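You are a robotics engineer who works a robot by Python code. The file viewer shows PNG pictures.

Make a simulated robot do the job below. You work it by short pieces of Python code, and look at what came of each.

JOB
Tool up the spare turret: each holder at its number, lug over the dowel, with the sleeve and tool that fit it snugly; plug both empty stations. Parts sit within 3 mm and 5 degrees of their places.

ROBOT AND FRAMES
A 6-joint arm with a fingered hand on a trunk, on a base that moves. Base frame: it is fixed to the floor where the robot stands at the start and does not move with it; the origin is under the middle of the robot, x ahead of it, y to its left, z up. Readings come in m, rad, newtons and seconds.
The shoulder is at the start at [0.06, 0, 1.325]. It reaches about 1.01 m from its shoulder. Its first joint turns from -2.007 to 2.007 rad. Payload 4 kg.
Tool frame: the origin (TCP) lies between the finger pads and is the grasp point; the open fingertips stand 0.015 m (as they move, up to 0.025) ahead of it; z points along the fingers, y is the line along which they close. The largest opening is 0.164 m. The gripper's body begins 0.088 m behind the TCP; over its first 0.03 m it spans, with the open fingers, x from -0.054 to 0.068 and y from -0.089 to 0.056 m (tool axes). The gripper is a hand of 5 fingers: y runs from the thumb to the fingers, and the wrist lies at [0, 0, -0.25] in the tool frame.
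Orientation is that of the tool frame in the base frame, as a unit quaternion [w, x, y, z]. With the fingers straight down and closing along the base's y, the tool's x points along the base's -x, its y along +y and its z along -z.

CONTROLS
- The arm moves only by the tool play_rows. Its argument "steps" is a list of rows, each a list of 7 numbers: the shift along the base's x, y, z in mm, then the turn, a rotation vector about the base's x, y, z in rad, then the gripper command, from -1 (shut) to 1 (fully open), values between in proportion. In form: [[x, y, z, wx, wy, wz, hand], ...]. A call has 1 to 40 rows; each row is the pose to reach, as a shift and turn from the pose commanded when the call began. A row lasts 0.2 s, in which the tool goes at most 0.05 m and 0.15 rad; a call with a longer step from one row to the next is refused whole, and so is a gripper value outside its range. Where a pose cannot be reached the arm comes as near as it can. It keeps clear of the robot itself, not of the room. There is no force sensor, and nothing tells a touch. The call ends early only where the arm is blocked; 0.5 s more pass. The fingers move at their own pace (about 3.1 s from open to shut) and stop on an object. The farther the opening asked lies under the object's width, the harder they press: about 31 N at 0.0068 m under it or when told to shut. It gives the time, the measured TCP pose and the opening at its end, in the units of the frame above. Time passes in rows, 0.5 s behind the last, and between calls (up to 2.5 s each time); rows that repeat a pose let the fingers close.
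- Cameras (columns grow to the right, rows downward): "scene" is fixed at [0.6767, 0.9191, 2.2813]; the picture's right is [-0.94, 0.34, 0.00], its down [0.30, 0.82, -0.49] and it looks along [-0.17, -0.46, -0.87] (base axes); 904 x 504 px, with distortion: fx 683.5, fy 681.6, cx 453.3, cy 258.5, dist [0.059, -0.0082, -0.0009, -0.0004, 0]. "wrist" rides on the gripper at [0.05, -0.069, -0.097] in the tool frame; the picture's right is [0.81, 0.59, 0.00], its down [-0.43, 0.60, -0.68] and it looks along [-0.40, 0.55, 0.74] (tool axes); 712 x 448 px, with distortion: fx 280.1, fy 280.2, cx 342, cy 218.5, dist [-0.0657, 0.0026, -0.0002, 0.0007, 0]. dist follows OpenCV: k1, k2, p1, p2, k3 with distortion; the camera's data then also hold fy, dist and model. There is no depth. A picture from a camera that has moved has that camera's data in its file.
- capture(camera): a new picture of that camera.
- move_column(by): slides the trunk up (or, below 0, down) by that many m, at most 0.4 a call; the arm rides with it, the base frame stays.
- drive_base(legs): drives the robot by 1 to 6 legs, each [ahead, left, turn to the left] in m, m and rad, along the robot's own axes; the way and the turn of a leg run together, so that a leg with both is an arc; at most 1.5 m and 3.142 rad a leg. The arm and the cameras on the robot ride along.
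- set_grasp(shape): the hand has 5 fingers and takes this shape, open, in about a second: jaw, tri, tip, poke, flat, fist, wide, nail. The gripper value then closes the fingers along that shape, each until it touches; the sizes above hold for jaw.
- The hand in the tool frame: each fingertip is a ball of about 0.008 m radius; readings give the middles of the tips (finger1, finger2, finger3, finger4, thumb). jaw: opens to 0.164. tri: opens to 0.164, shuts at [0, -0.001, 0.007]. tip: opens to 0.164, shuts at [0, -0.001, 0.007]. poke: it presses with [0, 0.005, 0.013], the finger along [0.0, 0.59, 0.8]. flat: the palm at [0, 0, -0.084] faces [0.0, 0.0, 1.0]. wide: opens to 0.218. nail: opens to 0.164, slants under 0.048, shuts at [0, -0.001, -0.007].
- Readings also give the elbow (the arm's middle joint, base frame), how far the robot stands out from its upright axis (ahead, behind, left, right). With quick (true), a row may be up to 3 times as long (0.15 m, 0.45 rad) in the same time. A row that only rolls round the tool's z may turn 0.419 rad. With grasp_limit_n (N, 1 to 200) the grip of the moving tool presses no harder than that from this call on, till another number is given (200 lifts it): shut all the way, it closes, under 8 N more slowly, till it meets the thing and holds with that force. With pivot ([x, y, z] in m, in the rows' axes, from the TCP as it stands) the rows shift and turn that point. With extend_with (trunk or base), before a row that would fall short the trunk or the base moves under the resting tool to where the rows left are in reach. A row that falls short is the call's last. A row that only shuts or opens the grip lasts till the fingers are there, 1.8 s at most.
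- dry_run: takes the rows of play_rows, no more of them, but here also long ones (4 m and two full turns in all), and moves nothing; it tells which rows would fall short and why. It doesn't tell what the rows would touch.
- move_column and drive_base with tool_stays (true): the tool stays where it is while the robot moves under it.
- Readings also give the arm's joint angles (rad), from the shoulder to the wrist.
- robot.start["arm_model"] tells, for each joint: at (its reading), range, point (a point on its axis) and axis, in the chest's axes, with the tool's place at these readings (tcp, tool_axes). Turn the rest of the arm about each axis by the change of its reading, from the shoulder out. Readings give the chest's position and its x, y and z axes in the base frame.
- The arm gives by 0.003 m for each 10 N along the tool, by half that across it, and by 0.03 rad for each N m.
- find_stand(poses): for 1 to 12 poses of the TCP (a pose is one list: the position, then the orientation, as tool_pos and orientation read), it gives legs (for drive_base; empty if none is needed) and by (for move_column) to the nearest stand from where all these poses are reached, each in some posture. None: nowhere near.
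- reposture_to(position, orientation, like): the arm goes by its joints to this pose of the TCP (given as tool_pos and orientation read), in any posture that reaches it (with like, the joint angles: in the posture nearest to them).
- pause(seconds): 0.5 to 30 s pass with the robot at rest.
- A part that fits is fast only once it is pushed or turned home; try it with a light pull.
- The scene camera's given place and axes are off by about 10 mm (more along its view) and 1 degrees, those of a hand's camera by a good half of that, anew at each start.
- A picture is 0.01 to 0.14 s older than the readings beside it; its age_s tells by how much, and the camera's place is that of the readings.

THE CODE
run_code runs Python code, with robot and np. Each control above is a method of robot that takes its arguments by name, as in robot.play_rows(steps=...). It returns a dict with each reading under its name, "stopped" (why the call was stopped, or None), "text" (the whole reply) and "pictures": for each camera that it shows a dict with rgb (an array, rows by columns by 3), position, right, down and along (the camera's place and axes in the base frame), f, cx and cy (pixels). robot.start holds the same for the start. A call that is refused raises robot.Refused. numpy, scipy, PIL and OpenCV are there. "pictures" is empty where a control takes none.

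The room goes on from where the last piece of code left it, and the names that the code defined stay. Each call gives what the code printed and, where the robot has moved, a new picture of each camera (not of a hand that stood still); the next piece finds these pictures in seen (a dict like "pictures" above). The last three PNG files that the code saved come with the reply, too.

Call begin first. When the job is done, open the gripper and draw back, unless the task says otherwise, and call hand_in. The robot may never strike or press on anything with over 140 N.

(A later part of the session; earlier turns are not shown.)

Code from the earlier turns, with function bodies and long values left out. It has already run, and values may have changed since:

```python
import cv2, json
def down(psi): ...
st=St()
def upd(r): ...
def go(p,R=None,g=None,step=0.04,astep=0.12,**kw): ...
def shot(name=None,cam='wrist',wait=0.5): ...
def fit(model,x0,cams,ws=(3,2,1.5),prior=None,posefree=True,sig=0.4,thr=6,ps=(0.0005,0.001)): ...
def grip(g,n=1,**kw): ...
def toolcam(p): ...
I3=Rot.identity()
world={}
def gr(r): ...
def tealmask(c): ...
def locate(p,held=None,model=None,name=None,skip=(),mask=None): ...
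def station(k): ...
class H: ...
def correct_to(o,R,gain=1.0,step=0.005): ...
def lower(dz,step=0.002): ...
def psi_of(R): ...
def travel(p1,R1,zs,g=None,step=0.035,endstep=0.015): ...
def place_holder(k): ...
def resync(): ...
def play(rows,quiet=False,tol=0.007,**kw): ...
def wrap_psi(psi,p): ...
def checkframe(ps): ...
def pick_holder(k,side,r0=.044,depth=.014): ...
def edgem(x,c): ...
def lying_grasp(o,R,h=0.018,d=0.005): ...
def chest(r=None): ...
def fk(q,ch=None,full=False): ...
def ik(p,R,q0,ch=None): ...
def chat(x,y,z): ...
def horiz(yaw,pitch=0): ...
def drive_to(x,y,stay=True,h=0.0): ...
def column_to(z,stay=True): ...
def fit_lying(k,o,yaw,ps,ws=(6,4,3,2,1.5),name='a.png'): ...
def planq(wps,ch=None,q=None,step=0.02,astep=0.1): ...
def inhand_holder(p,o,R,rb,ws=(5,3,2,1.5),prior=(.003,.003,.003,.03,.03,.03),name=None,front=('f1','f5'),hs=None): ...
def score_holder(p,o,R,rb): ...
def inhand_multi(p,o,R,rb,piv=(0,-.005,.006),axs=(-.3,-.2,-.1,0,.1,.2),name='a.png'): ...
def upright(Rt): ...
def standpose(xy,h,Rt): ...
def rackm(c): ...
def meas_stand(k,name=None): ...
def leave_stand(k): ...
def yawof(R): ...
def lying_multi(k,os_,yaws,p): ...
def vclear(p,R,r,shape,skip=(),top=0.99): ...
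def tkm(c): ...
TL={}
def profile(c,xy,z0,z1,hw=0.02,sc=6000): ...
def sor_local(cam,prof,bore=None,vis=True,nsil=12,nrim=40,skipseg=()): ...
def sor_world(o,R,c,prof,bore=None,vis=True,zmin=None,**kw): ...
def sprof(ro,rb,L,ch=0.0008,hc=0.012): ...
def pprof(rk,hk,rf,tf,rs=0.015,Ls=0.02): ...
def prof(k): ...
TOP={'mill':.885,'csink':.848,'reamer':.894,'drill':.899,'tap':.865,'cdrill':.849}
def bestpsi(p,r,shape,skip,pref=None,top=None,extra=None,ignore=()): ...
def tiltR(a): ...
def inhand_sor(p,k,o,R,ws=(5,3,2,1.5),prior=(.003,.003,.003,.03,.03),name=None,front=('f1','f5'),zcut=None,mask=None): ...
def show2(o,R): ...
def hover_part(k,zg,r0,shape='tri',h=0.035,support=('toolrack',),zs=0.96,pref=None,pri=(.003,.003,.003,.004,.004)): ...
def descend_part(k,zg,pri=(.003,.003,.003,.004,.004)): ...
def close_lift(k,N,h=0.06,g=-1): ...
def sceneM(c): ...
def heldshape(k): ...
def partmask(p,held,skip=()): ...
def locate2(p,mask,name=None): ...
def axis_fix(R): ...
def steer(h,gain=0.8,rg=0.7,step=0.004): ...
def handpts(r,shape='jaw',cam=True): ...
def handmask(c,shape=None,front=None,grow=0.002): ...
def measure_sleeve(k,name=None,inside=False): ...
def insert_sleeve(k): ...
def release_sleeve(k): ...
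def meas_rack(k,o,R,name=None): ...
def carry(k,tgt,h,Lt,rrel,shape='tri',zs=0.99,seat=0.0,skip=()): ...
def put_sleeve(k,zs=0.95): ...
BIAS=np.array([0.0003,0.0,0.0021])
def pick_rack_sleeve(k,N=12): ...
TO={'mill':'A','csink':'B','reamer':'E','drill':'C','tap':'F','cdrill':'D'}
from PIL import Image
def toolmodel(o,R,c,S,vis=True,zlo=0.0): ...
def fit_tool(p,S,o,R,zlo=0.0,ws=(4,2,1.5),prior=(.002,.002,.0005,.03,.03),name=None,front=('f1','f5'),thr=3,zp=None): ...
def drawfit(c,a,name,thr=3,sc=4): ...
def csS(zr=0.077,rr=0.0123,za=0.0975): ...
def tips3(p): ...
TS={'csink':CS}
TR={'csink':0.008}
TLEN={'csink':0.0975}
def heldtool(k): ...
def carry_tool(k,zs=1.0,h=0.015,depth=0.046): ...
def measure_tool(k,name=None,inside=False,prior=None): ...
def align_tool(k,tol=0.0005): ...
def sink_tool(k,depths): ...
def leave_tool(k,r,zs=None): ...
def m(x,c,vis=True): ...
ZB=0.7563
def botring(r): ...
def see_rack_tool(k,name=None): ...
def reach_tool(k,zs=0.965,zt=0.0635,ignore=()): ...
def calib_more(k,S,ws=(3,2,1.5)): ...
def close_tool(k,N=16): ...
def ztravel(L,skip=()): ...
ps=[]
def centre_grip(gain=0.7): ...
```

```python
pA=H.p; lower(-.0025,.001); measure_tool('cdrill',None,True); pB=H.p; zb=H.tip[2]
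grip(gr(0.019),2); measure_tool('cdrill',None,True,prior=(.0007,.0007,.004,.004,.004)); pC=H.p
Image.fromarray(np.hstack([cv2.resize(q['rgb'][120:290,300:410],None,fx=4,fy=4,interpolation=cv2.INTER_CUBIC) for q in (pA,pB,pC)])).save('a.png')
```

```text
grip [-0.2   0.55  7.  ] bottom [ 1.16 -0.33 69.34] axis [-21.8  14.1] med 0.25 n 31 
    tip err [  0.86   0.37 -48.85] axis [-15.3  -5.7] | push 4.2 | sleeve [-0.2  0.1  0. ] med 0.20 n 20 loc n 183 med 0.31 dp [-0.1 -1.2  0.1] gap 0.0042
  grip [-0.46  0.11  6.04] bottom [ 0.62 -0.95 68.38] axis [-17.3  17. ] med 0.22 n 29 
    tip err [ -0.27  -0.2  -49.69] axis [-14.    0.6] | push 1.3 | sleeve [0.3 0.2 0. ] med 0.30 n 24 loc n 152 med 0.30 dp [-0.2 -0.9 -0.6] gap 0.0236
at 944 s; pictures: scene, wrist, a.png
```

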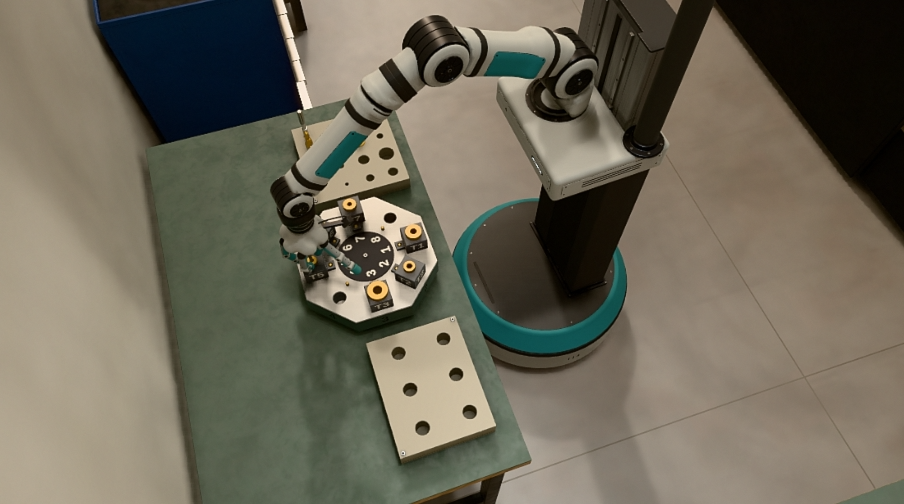

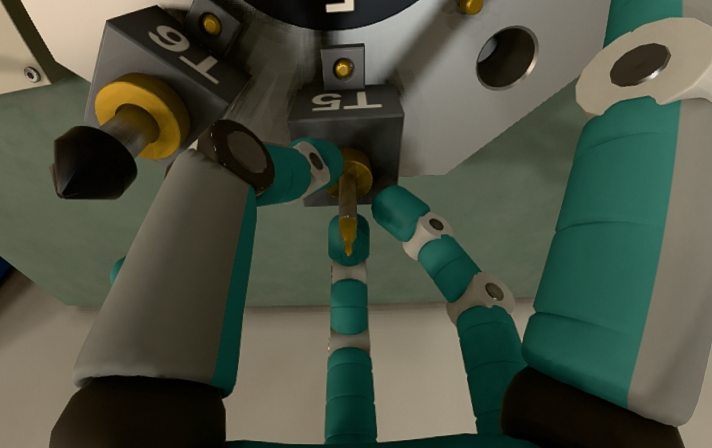

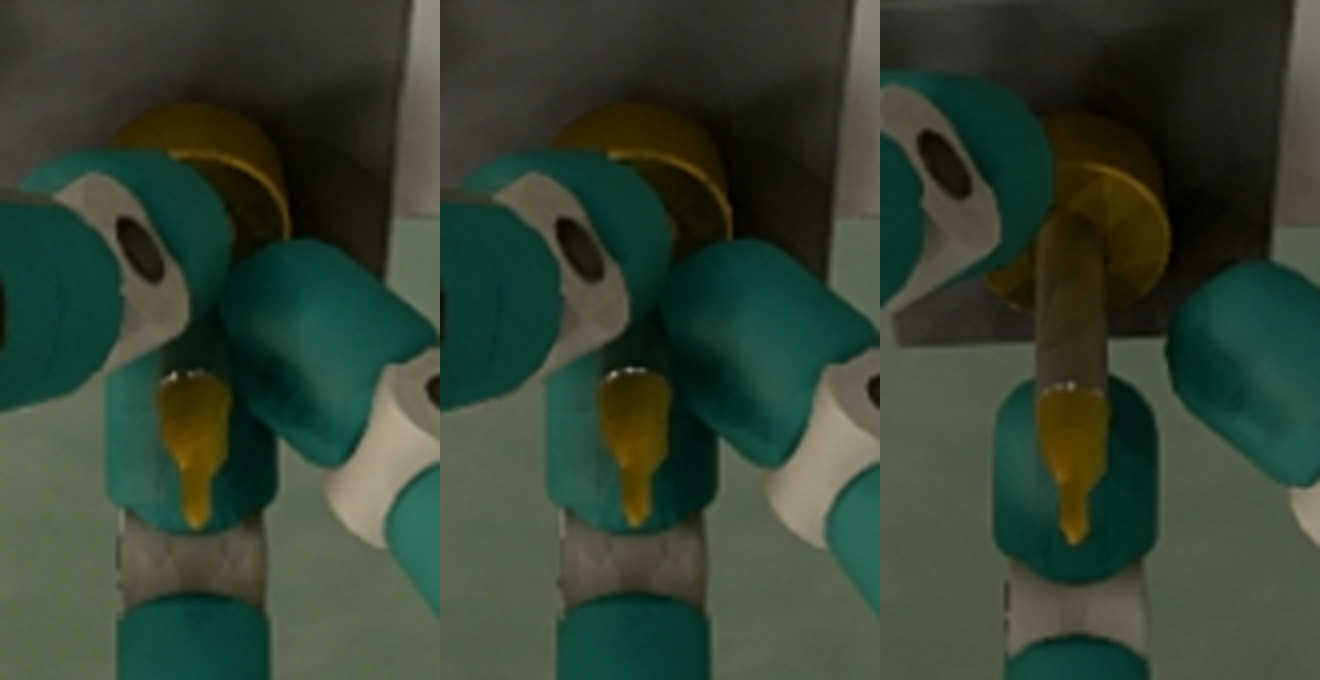

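```python
leave_tool('cdrill',0.019)
reach_tool('tap',zs=ztravel(0.016))
```

```text
tap psi -1.6 (16.5, 'mill', 'f3')
  located: vs prior [-0.4  -0.14 -0.29] vs cmd [-0.29  0.46  2.01] rot vs cmd [7.1 3.9 1.4] n 64 med 0.14
  expected [-0.94  0.89 70.61] grip [-1.17  1.2  70.61] bottom [ -1.56   1.46 130.6 ] axis [ 6.4 -4.3] med 0.10 n 33
  located: vs prior [-0.23 -0.3   0.84] vs cmd [-0.05 -0.04  2.28] rot vs cmd [7.4 3.8 2. ] n 62 med 0.23
  expected [ 1.1   0.21 13.78] grip [-0.53  3.06 13.78] bottom [-1.01  3.28 73.78] axis [ 7.9 -3.7] med 0.16 n 20
  located: vs prior [0.25 0.06 0.64] vs cmd [-0.49 -0.15  1.98] rot vs cmd [6.8 3.3 1.1] n 62 med 0.32
  expected [ 1.76 -1.41 10.21] grip [ 0.24  1.2  10.21] bottom [-0.17  1.41 70.21] axis [ 6.9 -3.5] med 0.29 n 21
  rings [0.0781 0.1059] [0.0001 0.0001]
at 956 s; pictures: scene, wrist, a.png
```

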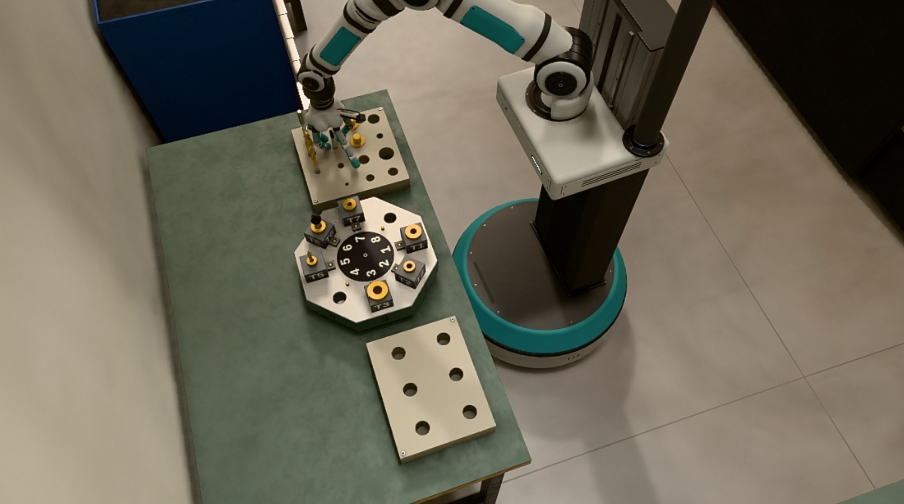

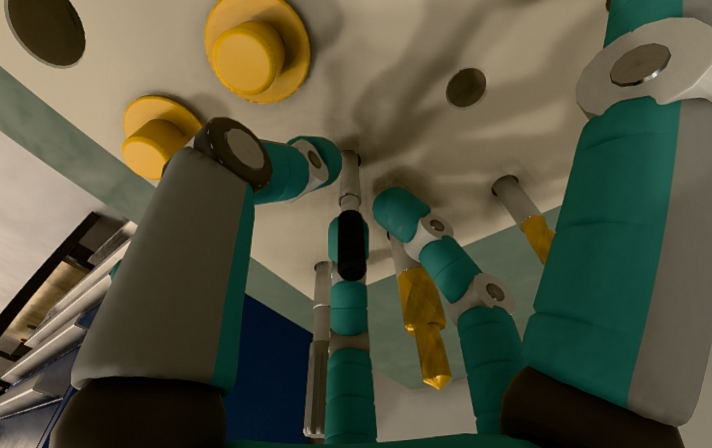

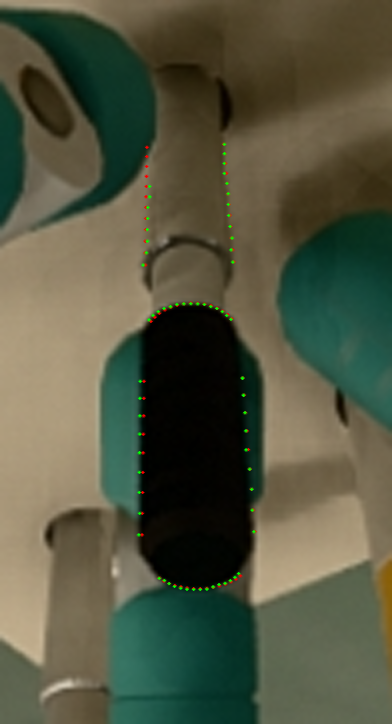

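```python
URAD=np.array([0.05,-0.069,0]); URAD/=np.linalg.norm(URAD)
def see_rack_tool(k,name=None):
    p=shot(); H.p=p; tp,tR=locate(p,model=tkm,mask=handmask(p)|tealmask(p)); o=tR.inv().apply(np.r_[TL[k][:2],ZB]-tp); R=tR.inv()
    o2,R2=fit_tool(p,dict(sil=TS[k]['sil'],rings=[]),o,R,zlo=0.039,ws=(4,3,2,1.5),prior=(.0008,.0008,.00005,.002,.002),zp=0.06,front=None)
    d=o2+R2.apply([0,0,.06])-o-R.apply([0,0,.06]); d-=URAD*(d@URAD); H.oh,H.Rh=o+d,R
    c=toolcam(p); c['mask']=handmask(p,grow=0.0005); S=dict(sil=[],rings=[(TR[k]+.0006,0.036,1,1.3)])
    def m(x,c,vis=True): return toolmodel(H.oh+URAD*x[0],R,c,S,vis)
    x=fit(m,[0.],[c],ws=(3,2,1.5),prior=[.002],posefree=False,thr=3)
    g=H.oh+R.apply([0,0,0.0635]); print('  grip point',(g*1000).round(2),'lateral fix',(d*1000).round(2),'hole rim says radial %.2f (n %d)'%(x[0]*1000,fit.n)); return g
g=see_rack_tool('tap'); aim=np.array([0,0.001,0.007]); go(st.p+st.R.apply(g-aim),st.R,step=0.002,quiet=True); g=see_rack_tool('tap')
TS['tap']=calib_more('tap',dict(sil=[(0.00495,0.002,0.067),(0.0047,0.084,0.103)],rings=[botring(.005),(0.0047,0.0805,1,1.0),(0.0043,0.107,-1,0.9)]),ws=(5,3,2,1.5))
```

```text
located: vs prior [ 0.23 -0.01  0.65] vs cmd [-0.51 -0.15  1.99] rot vs cmd [6.9 3.4 1. ] n 61 med 0.28
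  grip point [ 1.95 -1.28  6.72] lateral fix [ 0.17  0.12 -0.  ] hole rim says radial 0.74 (n 13)
  located: vs prior [0.16 0.57 0.7 ] vs cmd [-0.25  0.12  2.55] rot vs cmd [7.2 4.1 1.9] n 61 med 0.24
  grip point [-0.35  0.7   7.54] lateral fix [ 0.1   0.08 -0.  ] hole rim says radial 0.70 (n 11)
  shape [0.0813 0.1084 0.0049] [0.0001 0.     0.    ]
at 958 s; pictures: scene, wrist, c.png
```

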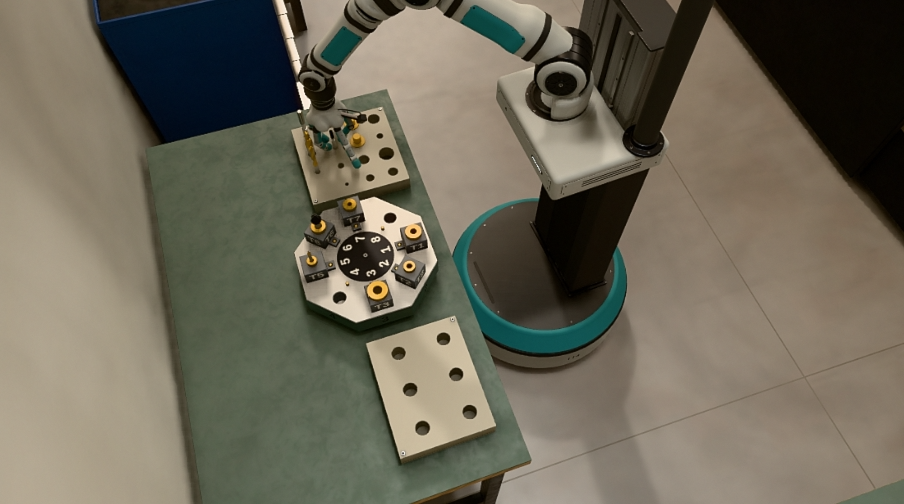

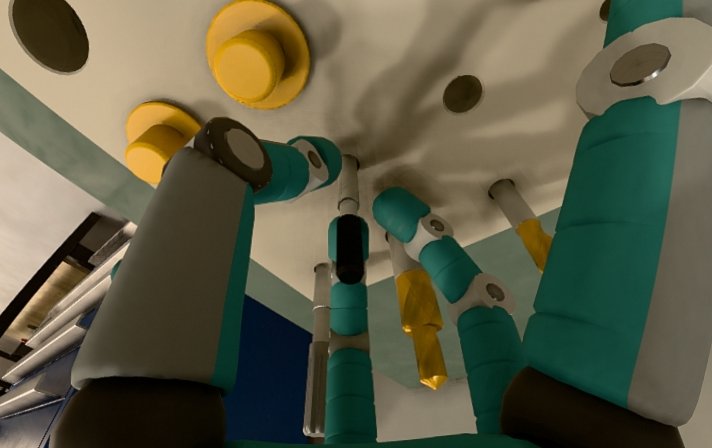

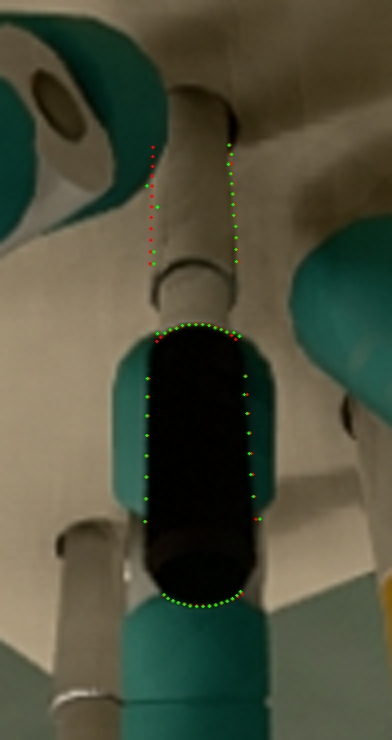

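```python
close_tool('tap',N=20)
```

```text
grip [-1.13 -0.16  6.4 ] bottom [-0.6  -0.55 70.43] axis [-8.3  6. ] med 0.13 n 57 0.006 [[5.1, 7.2, 7.2], [-5.6, 7.9, 5.8], [0.1, -10.2, 5.3]] [-0.7192 -0.6574  0.6063]
grip [-1.15  0.14  6.86] bottom [-0.38 -0.01 70.29] axis [-12.    2.2] med 0.12 n 82 0.0056 [[5.1, 7.2, 7.2], [-5.7, 8.8, 5.0], [0.1, -10.2, 5.3]] [ 0.4808 -0.6574  2.9063]
grip [-1.12  0.1   7.15] bottom [-0.06 -0.42 70.43] axis [-16.8   8.3] med 0.11 n 102 0.0056 [[4.4, 7.2, 5.8], [-5.7, 8.8, 5.0], [0.1, -10.2, 5.3]] [-0.1192 -1.0574  1.7063]
at 966 s; pictures: scene, wrist, a.png, b.png
```

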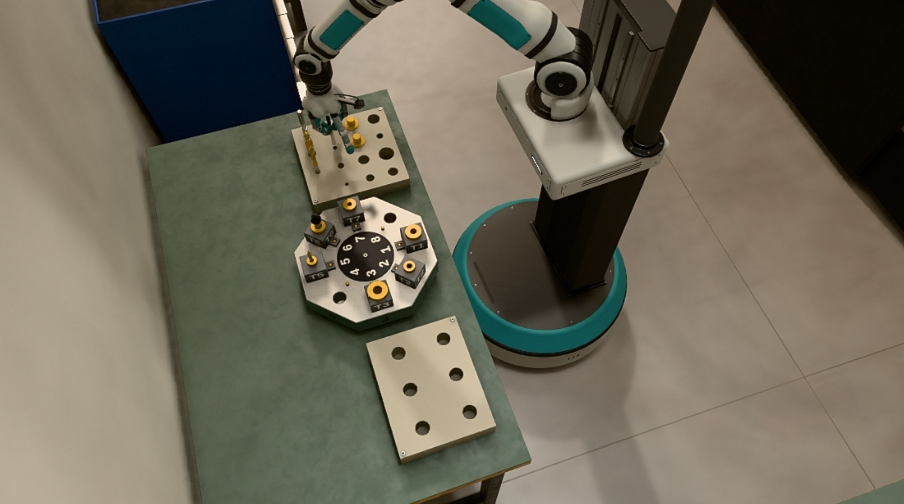

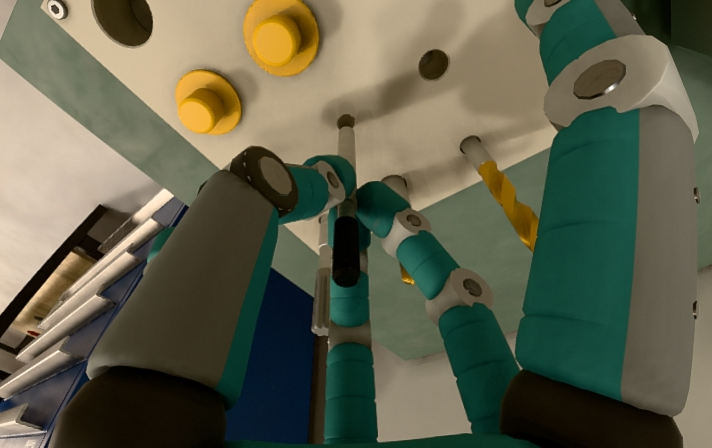

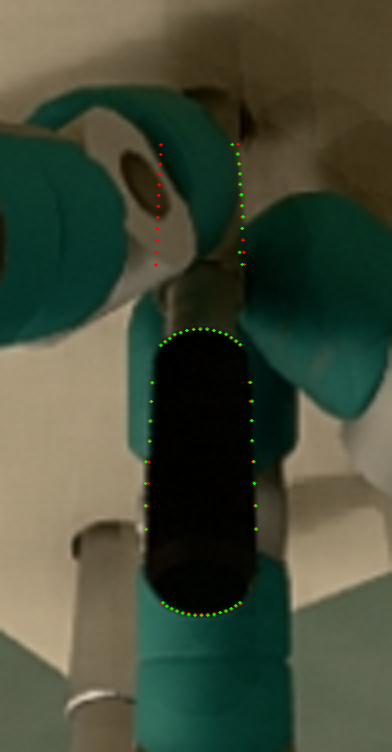

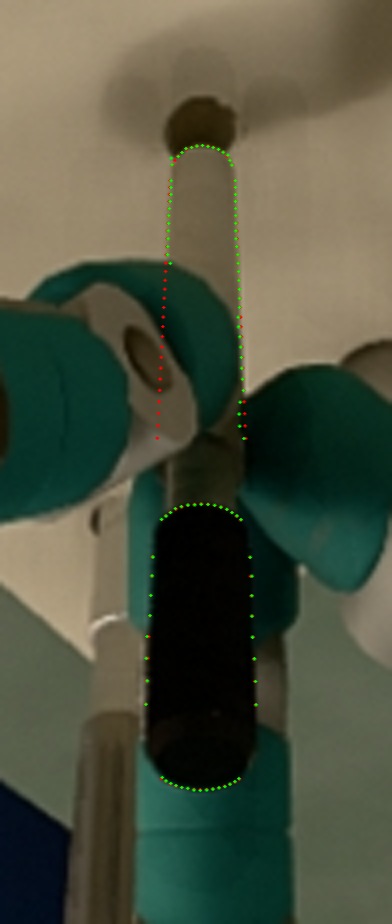

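```python
def align_tool(k,tol=0.0005,h=.0055):
    H.ref=(H.oh,H.Rh); steer(.007); measure_tool(k,'a.png')
    for i in range(4):
        e=np.hypot(*(H.tip-H.tgt)[:2]); t=np.hypot(*H.R.apply([0,0,1.])[:2])
        if e<tol and t<0.014: break
        steer(h,0.6,0.5); measure_tool(k,'a.png')
carry_tool('tap',zs=ztravel(0.071,('tap',)),depth=0.052,h=0.018); measure_tool('tap'); align_tool('tap')
```

```text
place psi -1.65 (25.8, 'csink', 'f2')
  grip [-1.25  0.14  6.81] bottom [-0.08 -1.33 70.21] axis [-18.4  23.3] med 0.11 n 100 
    tip err [-2.35  0.32 17.59] axis [21.4 -7.3] | push 2.4 | sleeve [-0.2 -0.1  0.1] med 0.17 n 73 loc n 244 med 0.22 dp [-0.3 -0.3 -0.4] gap 0.0065
  grip [-1.15  0.1   6.98] bottom [-0.34 -1.63 70.16] axis [-12.8  27.4] med 0.10 n 99 
    tip err [ 0.15 -1.02  6.93] axis [7.6 7.3] | push 2.5 | sleeve [-0.4 -0.   0. ] med 0.21 n 73 loc n 230 med 0.19 dp [-0.7 -0.4 -0.1] gap 0.0061
  grip [-1.17  0.11  7.02] bottom [-0.31 -1.65 70.2 ] axis [-13.5  27.8] med 0.09 n 98 
    tip err [-0.24 -0.11  5.76] axis [ 6.1 -0.6] | push 3.2 | sleeve [-0.3 -0.   0.1] med 0.28 n 72 loc n 221 med 0.20 dp [-1.  -0.5 -0.9] gap 0.0061
at 976 s; pictures: scene, wrist, a.png
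```

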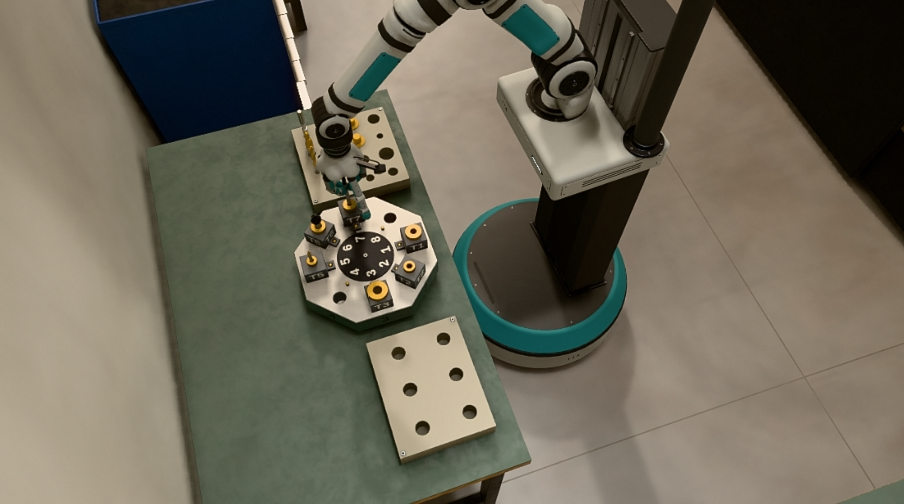

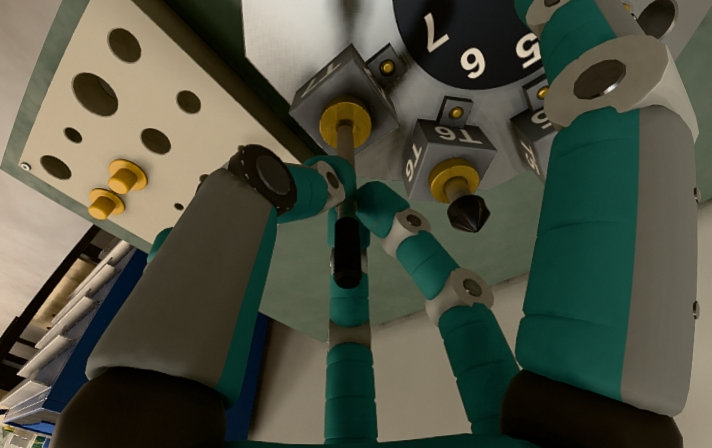

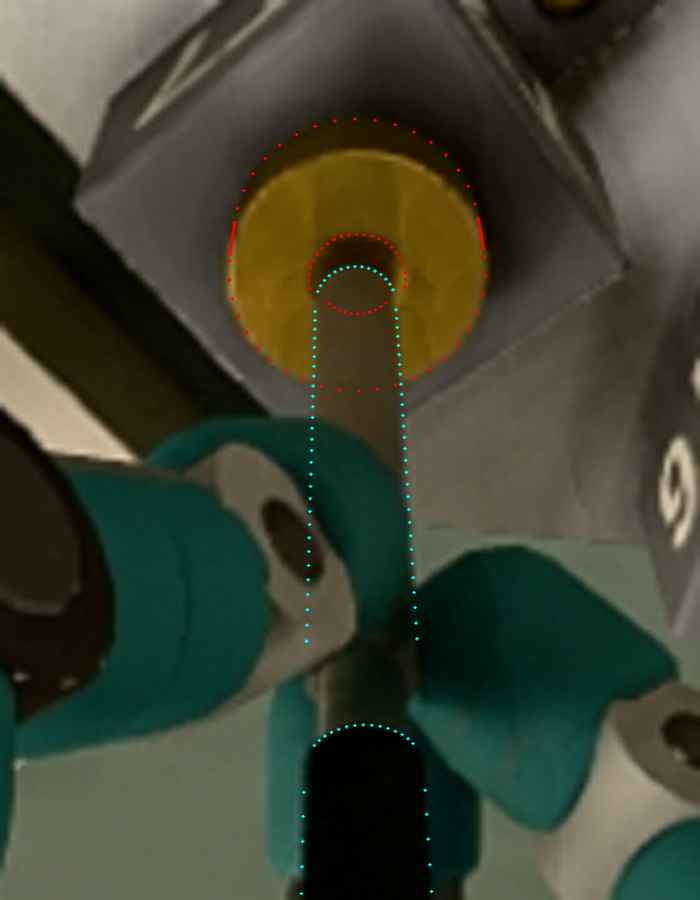

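```python
def enter_tool(k):
    H.ref=(H.oh,H.Rh); steer(.0028,0.5,0.0,step=0.0012); measure_tool(k,'b.png')
    if np.hypot(*(H.tip-H.tgt)[:2])>0.0008: H.ref=(H.oh,H.Rh); steer(.0025,0.6,0.0,step=0.0012); measure_tool(k,'b.png')
    assert np.hypot(*(H.tip-H.tgt)[:2])<0.001
    H.ref=(H.oh,H.Rh); e=(H.tgt-H.tip); go(st.p+[e[0]*.5,e[1]*.5,e[2]-.005],st.R,step=0.0012,quiet=True); measure_tool(k,'a.png',True); print(tips3(H.p))
enter_tool('tap')
```

```text
grip [-1.02 -0.13  7.06] bottom [-0.23 -0.62 70.25] axis [-12.6   7.8] med 0.12 n 100 
    tip err [0.68 0.92 2.43] axis [-14.    2.2] | push 2.7 | sleeve [-0.4  0.2  0.1] med 0.18 n 63 loc n 224 med 0.18 dp [-0.4 -0.1 -0.2] gap 0.0056
  grip [-0.99 -0.14  7.02] bottom [-0.1  -0.73 70.26] axis [-14.    9.4] med 0.10 n 99 
    tip err [ 0.93 -0.15  2.17] axis [-13.6   1.3] | push 0.5 | sleeve [-0.4  0.1  0.1] med 0.23 n 70 loc n 216 med 0.21 dp [-0.5  0.   0.2] gap 0.0056
  grip [-1.08  0.06  6.68] bottom [-0.34 -0.84 69.93] axis [-11.6  14.2] med 0.12 n 80 
    tip err [-0.02 -0.17 -4.15] axis [-7.5  1.8] | push 2.3 | sleeve [-0.3 -0.   0.1] med 0.30 n 53 loc n 188 med 0.14 dp [-1.  -0.5 -0.5] gap 0.0065
[[4.4, 7.2, 5.8], [-5.2, 8.1, 6.1], [-0.2, -10.0, 5.5]]
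at 981 s; pictures: scene, wrist, b.png, a.png
```

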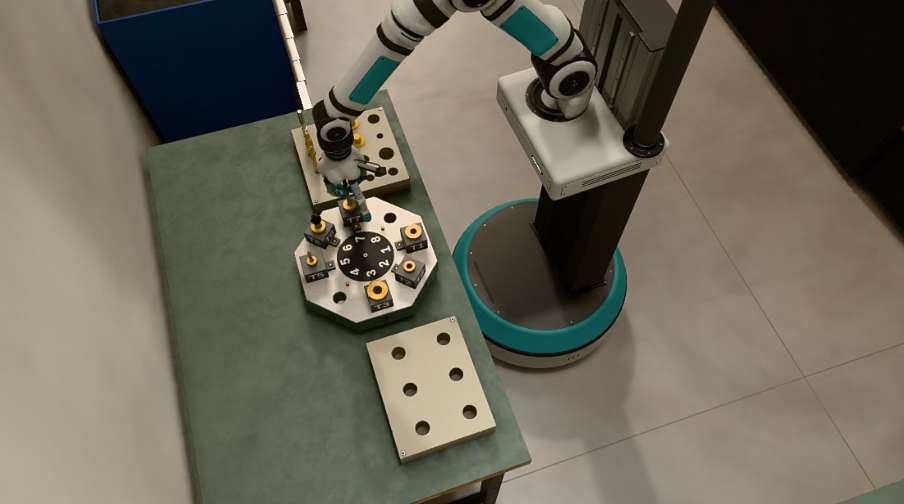

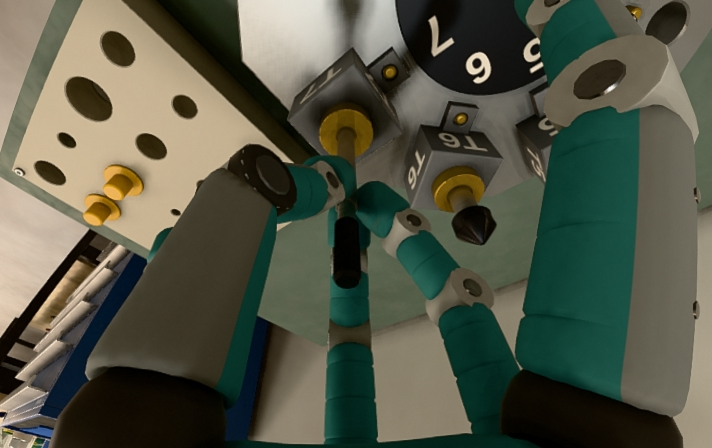

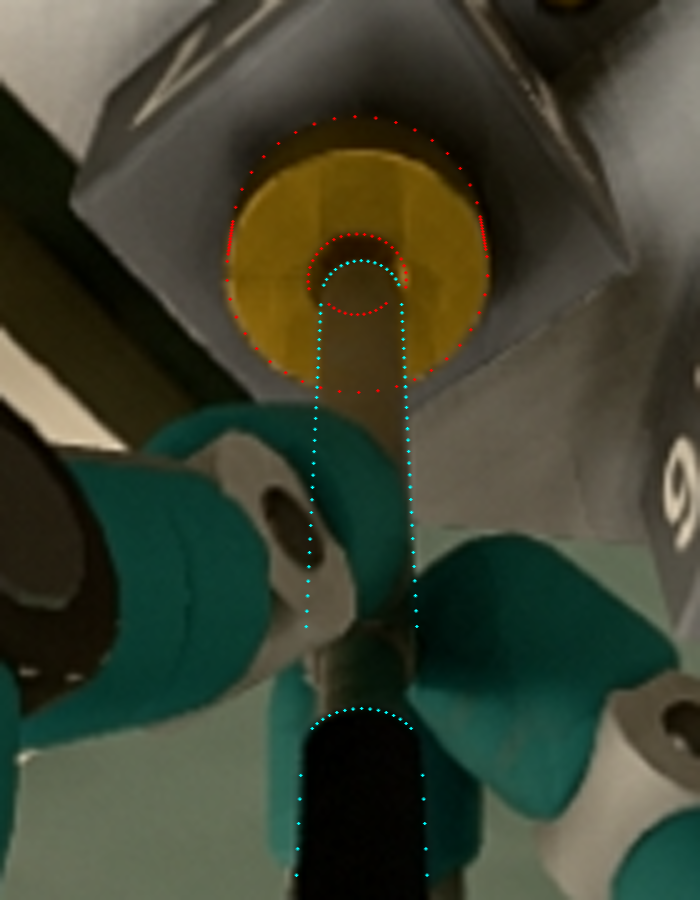

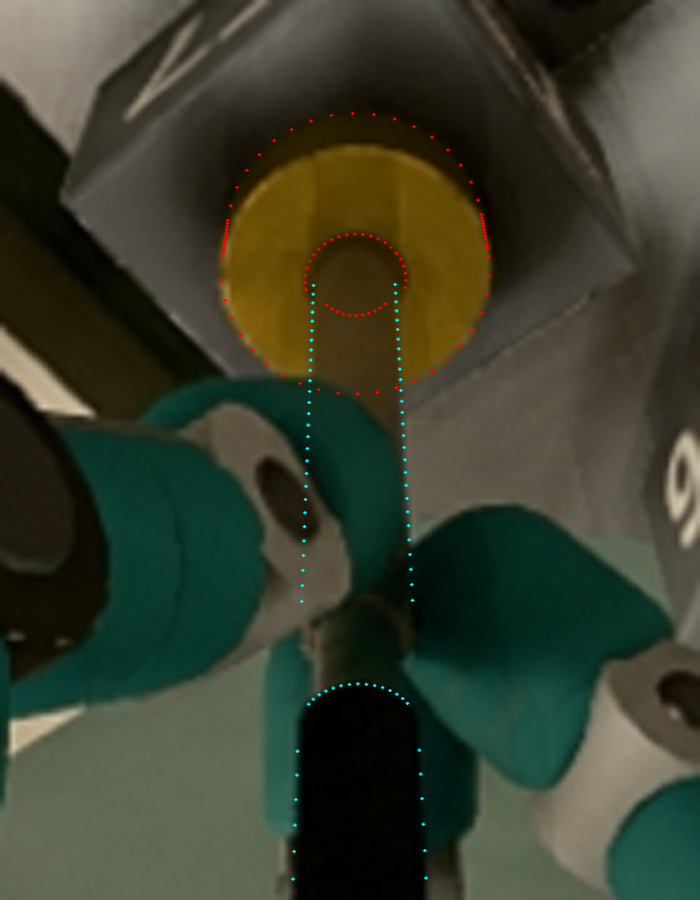

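```python
centre_grip(); H.ref=(H.oh,H.Rh); measure_tool('tap',None,True)
got=sink_tool('tap',[.018,.034,.044,.047,.0495,.052,.054])
```

```text
centre by [ 0.34  0.04 -0.  ]
  grip [-0.99 -0.05  6.93] bottom [-0.28 -1.05 69.85] axis [-11.2  15.8] med 0.15 n 77 
    tip err [ 0.04 -0.3  -7.03] axis [-5.3  2.6] | push 2.1 | sleeve [-0.4  0.1  0.1] med 0.29 n 52 loc n 181 med 0.14 dp [-1.  -0.4 -0.6] gap 0.0065
  grip [-1.   -0.06  7.03] bottom [-0.12 -0.91 69.95] axis [-14.   13.5] med 0.14 n 69 
    tip err [ -0.22  -0.18 -17.97] axis [-10.3  -1.1] | push 3.0 | sleeve [-0.2  0.  -0. ] med 0.23 n 45 loc n 149 med 0.15 dp [-0.9 -0.2 -0.4] gap 0.0065
   asked 18.0 got 18.0
  grip [-1.02 -0.24  7.15] bottom [-0.35 -1.11 70.07] axis [-10.6  13.8] med 0.14 n 57 
    tip err [ -0.21  -0.11 -34.15] axis [-8.3  1.9] | push 2.7 | sleeve [-0.2  0.  -0.1] med 0.23 n 27 loc n 142 med 0.12 dp [-0.3 -0.7 -0. ] gap 0.0058
   asked 34.0 got 34.2
  grip [-1.01 -0.22  7.09] bottom [-0.3  -1.07 70.02] axis [-11.3  13.4] med 0.11 n 54 
    tip err [ -0.11  -0.31 -43.9 ] axis [-9.4  2.8] | push 2.4 | sleeve [-0.6  0.4 -0. ] med 0.24 n 22 loc n 150 med 0.18 dp [-1.2 -0.5 -0.3] gap 0.0058
   asked 44.0 got 43.9
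  grip [-1.07 -0.14  6.96] bottom [-0.39 -1.08 69.88] axis [-10.7  14.9] med 0.14 n 52 
    tip err [  0.01  -0.5  -46.86] axis [-8.2  3. ] | push 2.8 | sleeve [-0.7  0.3 -0.1] med 0.32 n 24 loc n 144 med 0.17 dp [-0.6 -0.5 -0.2] gap 0.0065
   asked 47.0 got 46.9
  grip [-1.05 -0.11  6.96] bottom [-0.38 -1.04 69.88] axis [-10.7  14.8] med 0.13 n 52 
    tip err [ -0.07  -0.33 -49.22] axis [-8.3  1.3] | push 2.7 | sleeve [-0.7  0.2 -0. ] med 0.32 n 28 loc n 136 med 0.14 dp [-0.5 -0.2 -0.8] gap 0.0065
   asked 49.5 got 49.2
  grip [-1.2  -0.12  6.57] bottom [-0.65 -1.3  69.48] axis [-8.8 18.8] med 0.16 n 50 
    tip err [ -0.3   -0.57 -49.24] axis [-4.   4.6] | push 5.5 | sleeve [-0.6  0.3 -0. ] med 0.27 n 25 loc n 133 med 0.12 dp [-0.4 -0.4 -1.1] gap 0.0062
   asked 52.0 got 49.2
at 994 s; pictures: scene, wrist, a.png
```

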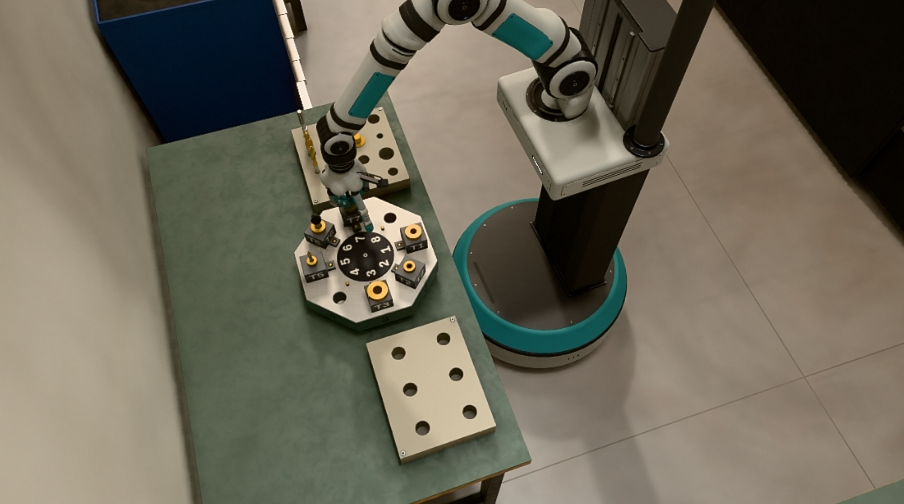

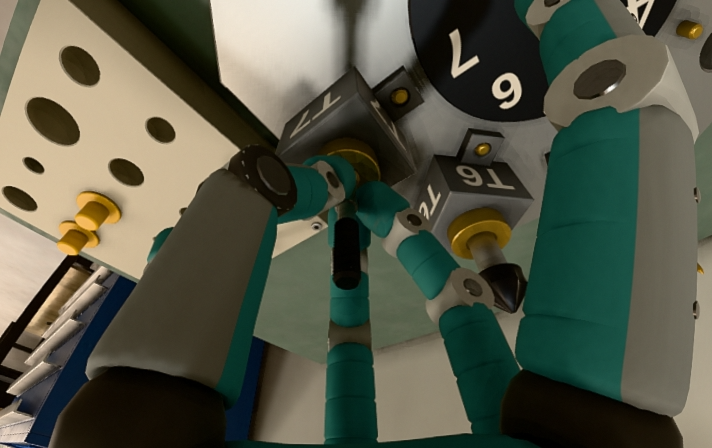

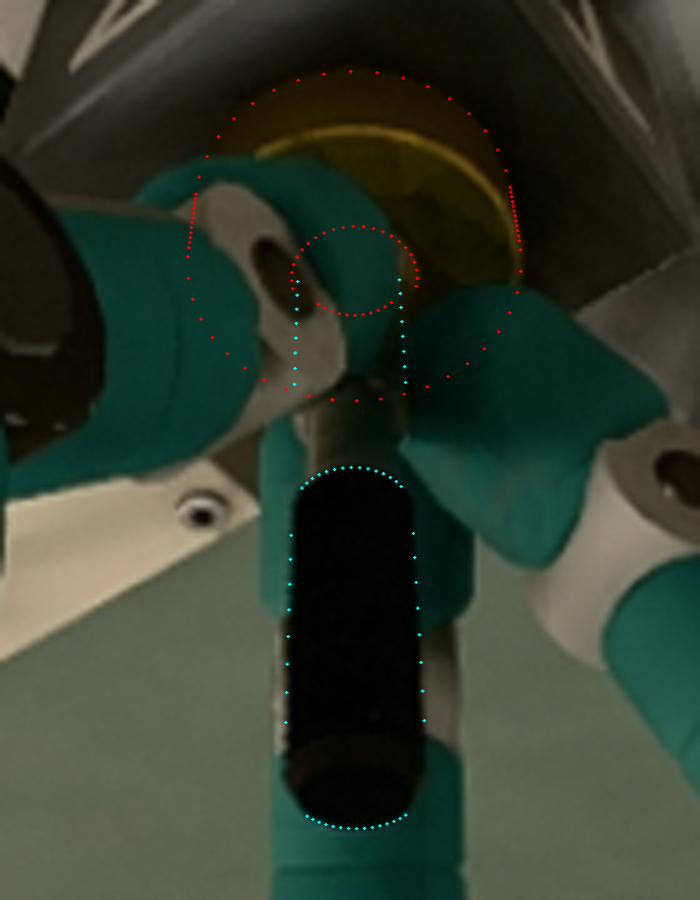

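```python
def release_tool(k):
    lower(-.002,.001); grip(gr(TR[k]+.015),2); H.ref=(H.oh,H.Rh); measure_tool(k,'b.png',True,prior=(.0007,.0007,.003,.004,.004)); FLOOR[k]=H.tip[2]
    s=TO[k]; top=0.831+TLEN[k]; go(np.r_[st.p[:2],top+0.026],st.R,step=0.008,quiet=True)
    world[k]=('cyl',np.r_[H.tgt[:2],top],I3,[(TR[k],-TLEN[k]+0.05,0)])
FLOOR={}
release_tool('tap')
def reach_tool(k,zs=0.965,zt=0.0635,ignore=()):
    pg=np.r_[TL[k][:2],ZB+zt+.007]; r0=TR[k]+.008+.007
    psi,v=bestpsi(pg,r0,'tri',(k,),top=0.96,ignore=ignore); Rg=down(psi); print(k,'psi',round(psi,2),v); assert v[0]>4
    travel(np.r_[pg[:2],TOP[k]+0.022]-BIAS,Rg,zs,gr(r0)); grip(gr(r0)); g=see_rack_tool(k); assert np.hypot(*g[:2])<0.004
    aim=np.array([0,0.0007,0.007+zt-0.0635]); d=st.R.apply(g-aim); go(st.p+d+[0,0,.003],st.R,step=0.008,quiet=True); g=see_rack_tool(k); assert np.hypot(*g[:2])<0.004
    go(st.p+st.R.apply(g-aim),st.R,step=0.002,quiet=True); g=see_rack_tool(k)
reach_tool('reamer',zs=ztravel(0.016),zt=0.0625); S=calib_more('reamer',TS['reamer'],ws=(5,3,2,1.5))
```

```text
grip [-0.8   0.34  5.98] bottom [-0.33 -0.99 68.45] axis [-7.5 21.4] med 0.33 n 37 
    tip err [ -0.32  -0.11 -48.94] axis [-1.6  5. ] | push 2.5 | sleeve [-0.6  0.  -0.1] med 0.17 n 26 loc n 123 med 0.17 dp [-0.6 -0.3 -1.2] gap 0.023
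reamer psi -2.44 (14.6, 'mill', 'f1s')
  located: vs prior [-0.85 -0.06 -0.22] vs cmd [-0.68  0.41  2.44] rot vs cmd [ 5. -2. -0.] n 53 med 0.13
  grip point [ 0.02  1.19 96.54] lateral fix [ 0.01  0.   -0.  ] hole rim says radial 0.91 (n 15)
  located: vs prior [-0.33  0.04 -0.03] vs cmd [-0.25  0.65  2.71] rot vs cmd [ 5.8 -1.2  1.1] n 36 med 0.14
  grip point [0.18 0.57 9.27] lateral fix [ 0.25  0.18 -0.  ] hole rim says radial 0.91 (n 12)
  located: vs prior [-0.43  0.85 -0.39] vs cmd [0.05 0.58 2.22] rot vs cmd [ 6.3 -1.3  0.6] n 34 med 0.13
  grip point [-0.39  0.28  5.51] lateral fix [ 0.02  0.02 -0.  ] hole rim says radial 0.80 (n 10)
  shape [0.0937 0.1366 0.007 ] [0.0001 0.0001 0.    ]
at 1009 s; pictures: scene, wrist, b.png, c.png
```

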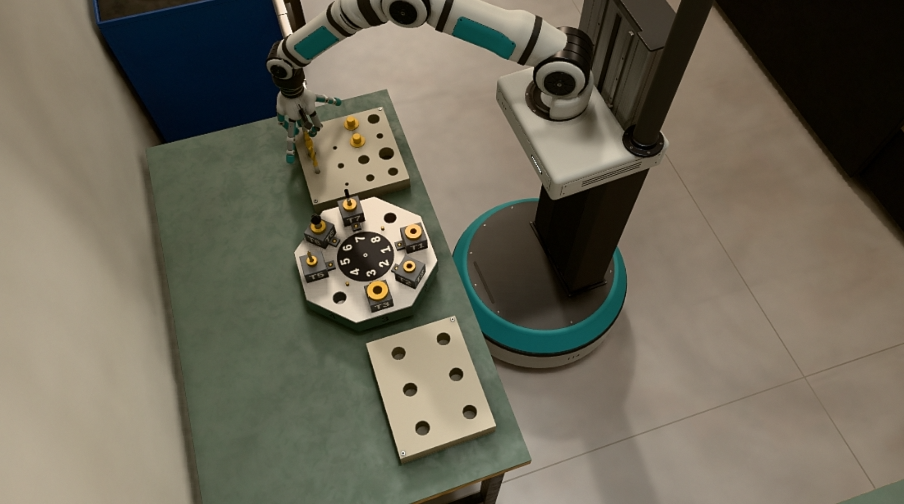

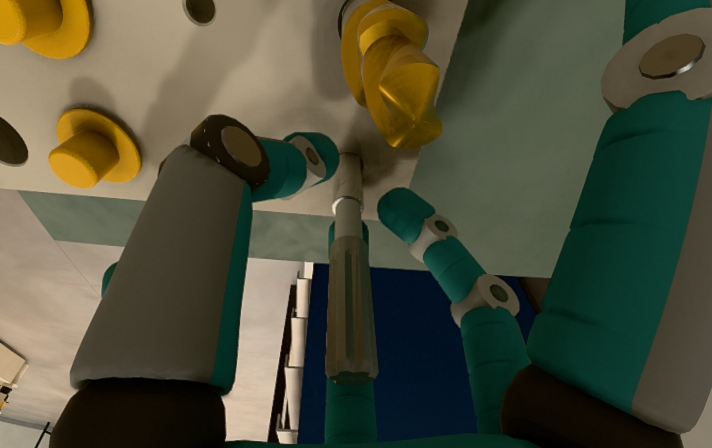

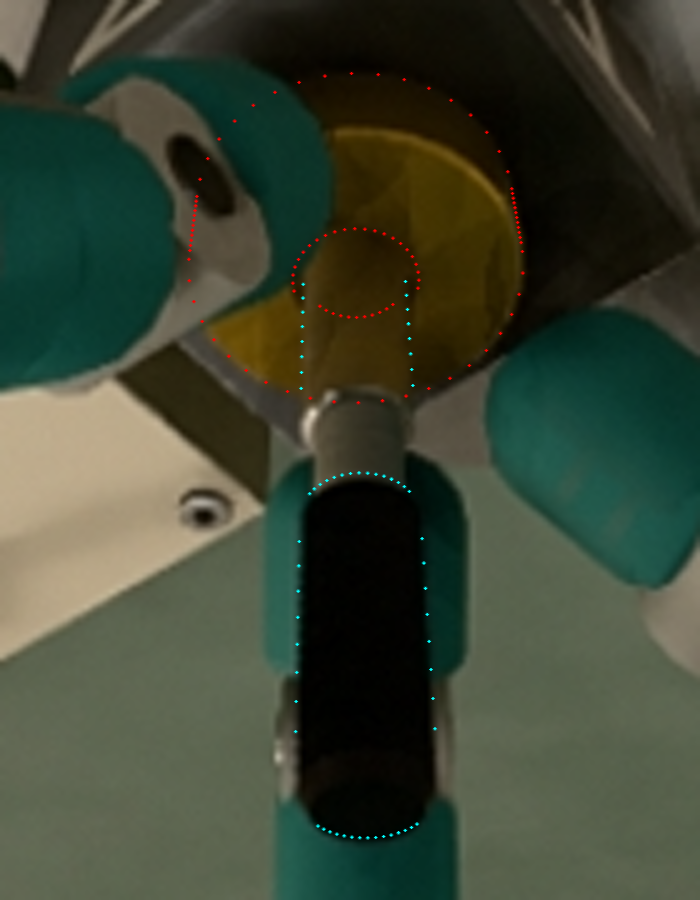

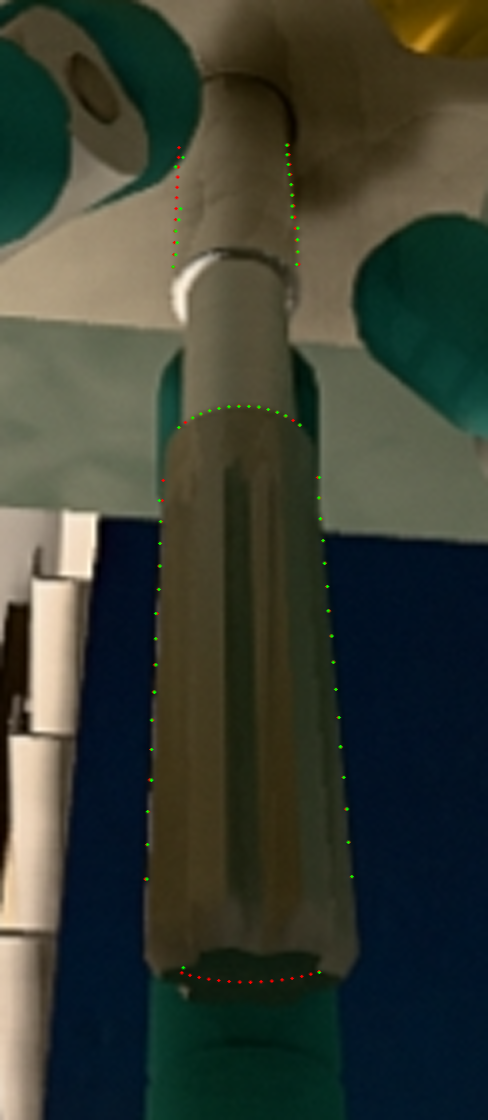

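```python
S['rings'][2]=(0.006,0.1375,1,0.6); TS['reamer']=calib_more('reamer',S,ws=(4,3,2,1.5)); close_tool('reamer',N=20)
```

```text
shape [0.0937 0.1375 0.007 ] [0.0001 0.003  0.    ]
grip [-2.44  2.98  7.07] bottom [-4.12  5.35 69.01] axis [ 27.2 -38.3] med 0.17 n 59 0.0089 [[6.8, 9.6, 6.0], [-8.4, 9.2, 6.9], [0.5, -12.4, 6.0]] [-0.0062 -0.2896  2.5122]
grip [-2.59  3.24  7.13] bottom [-4.42  6.1  69.04] axis [ 29.5 -46.1] med 0.16 n 69 0.0089 [[7.5, 9.0, 6.8], [-8.4, 9.2, 6.9], [0.5, -12.4, 6.0]] [-0.0062  0.4104  2.3122]
grip [-0.95  0.45  6.6 ] bottom [-0.32 -0.69 68.63] axis [-10.1  18.5] med 0.13 n 90 0.0089 [[7.5, 9.0, 6.8], [-8.4, 9.2, 6.9], [0.5, -12.4, 6.0]] [-0.3062  0.6104  2.1122]
at 1017 s; pictures: scene, wrist, c.png, a.png, b.png
```

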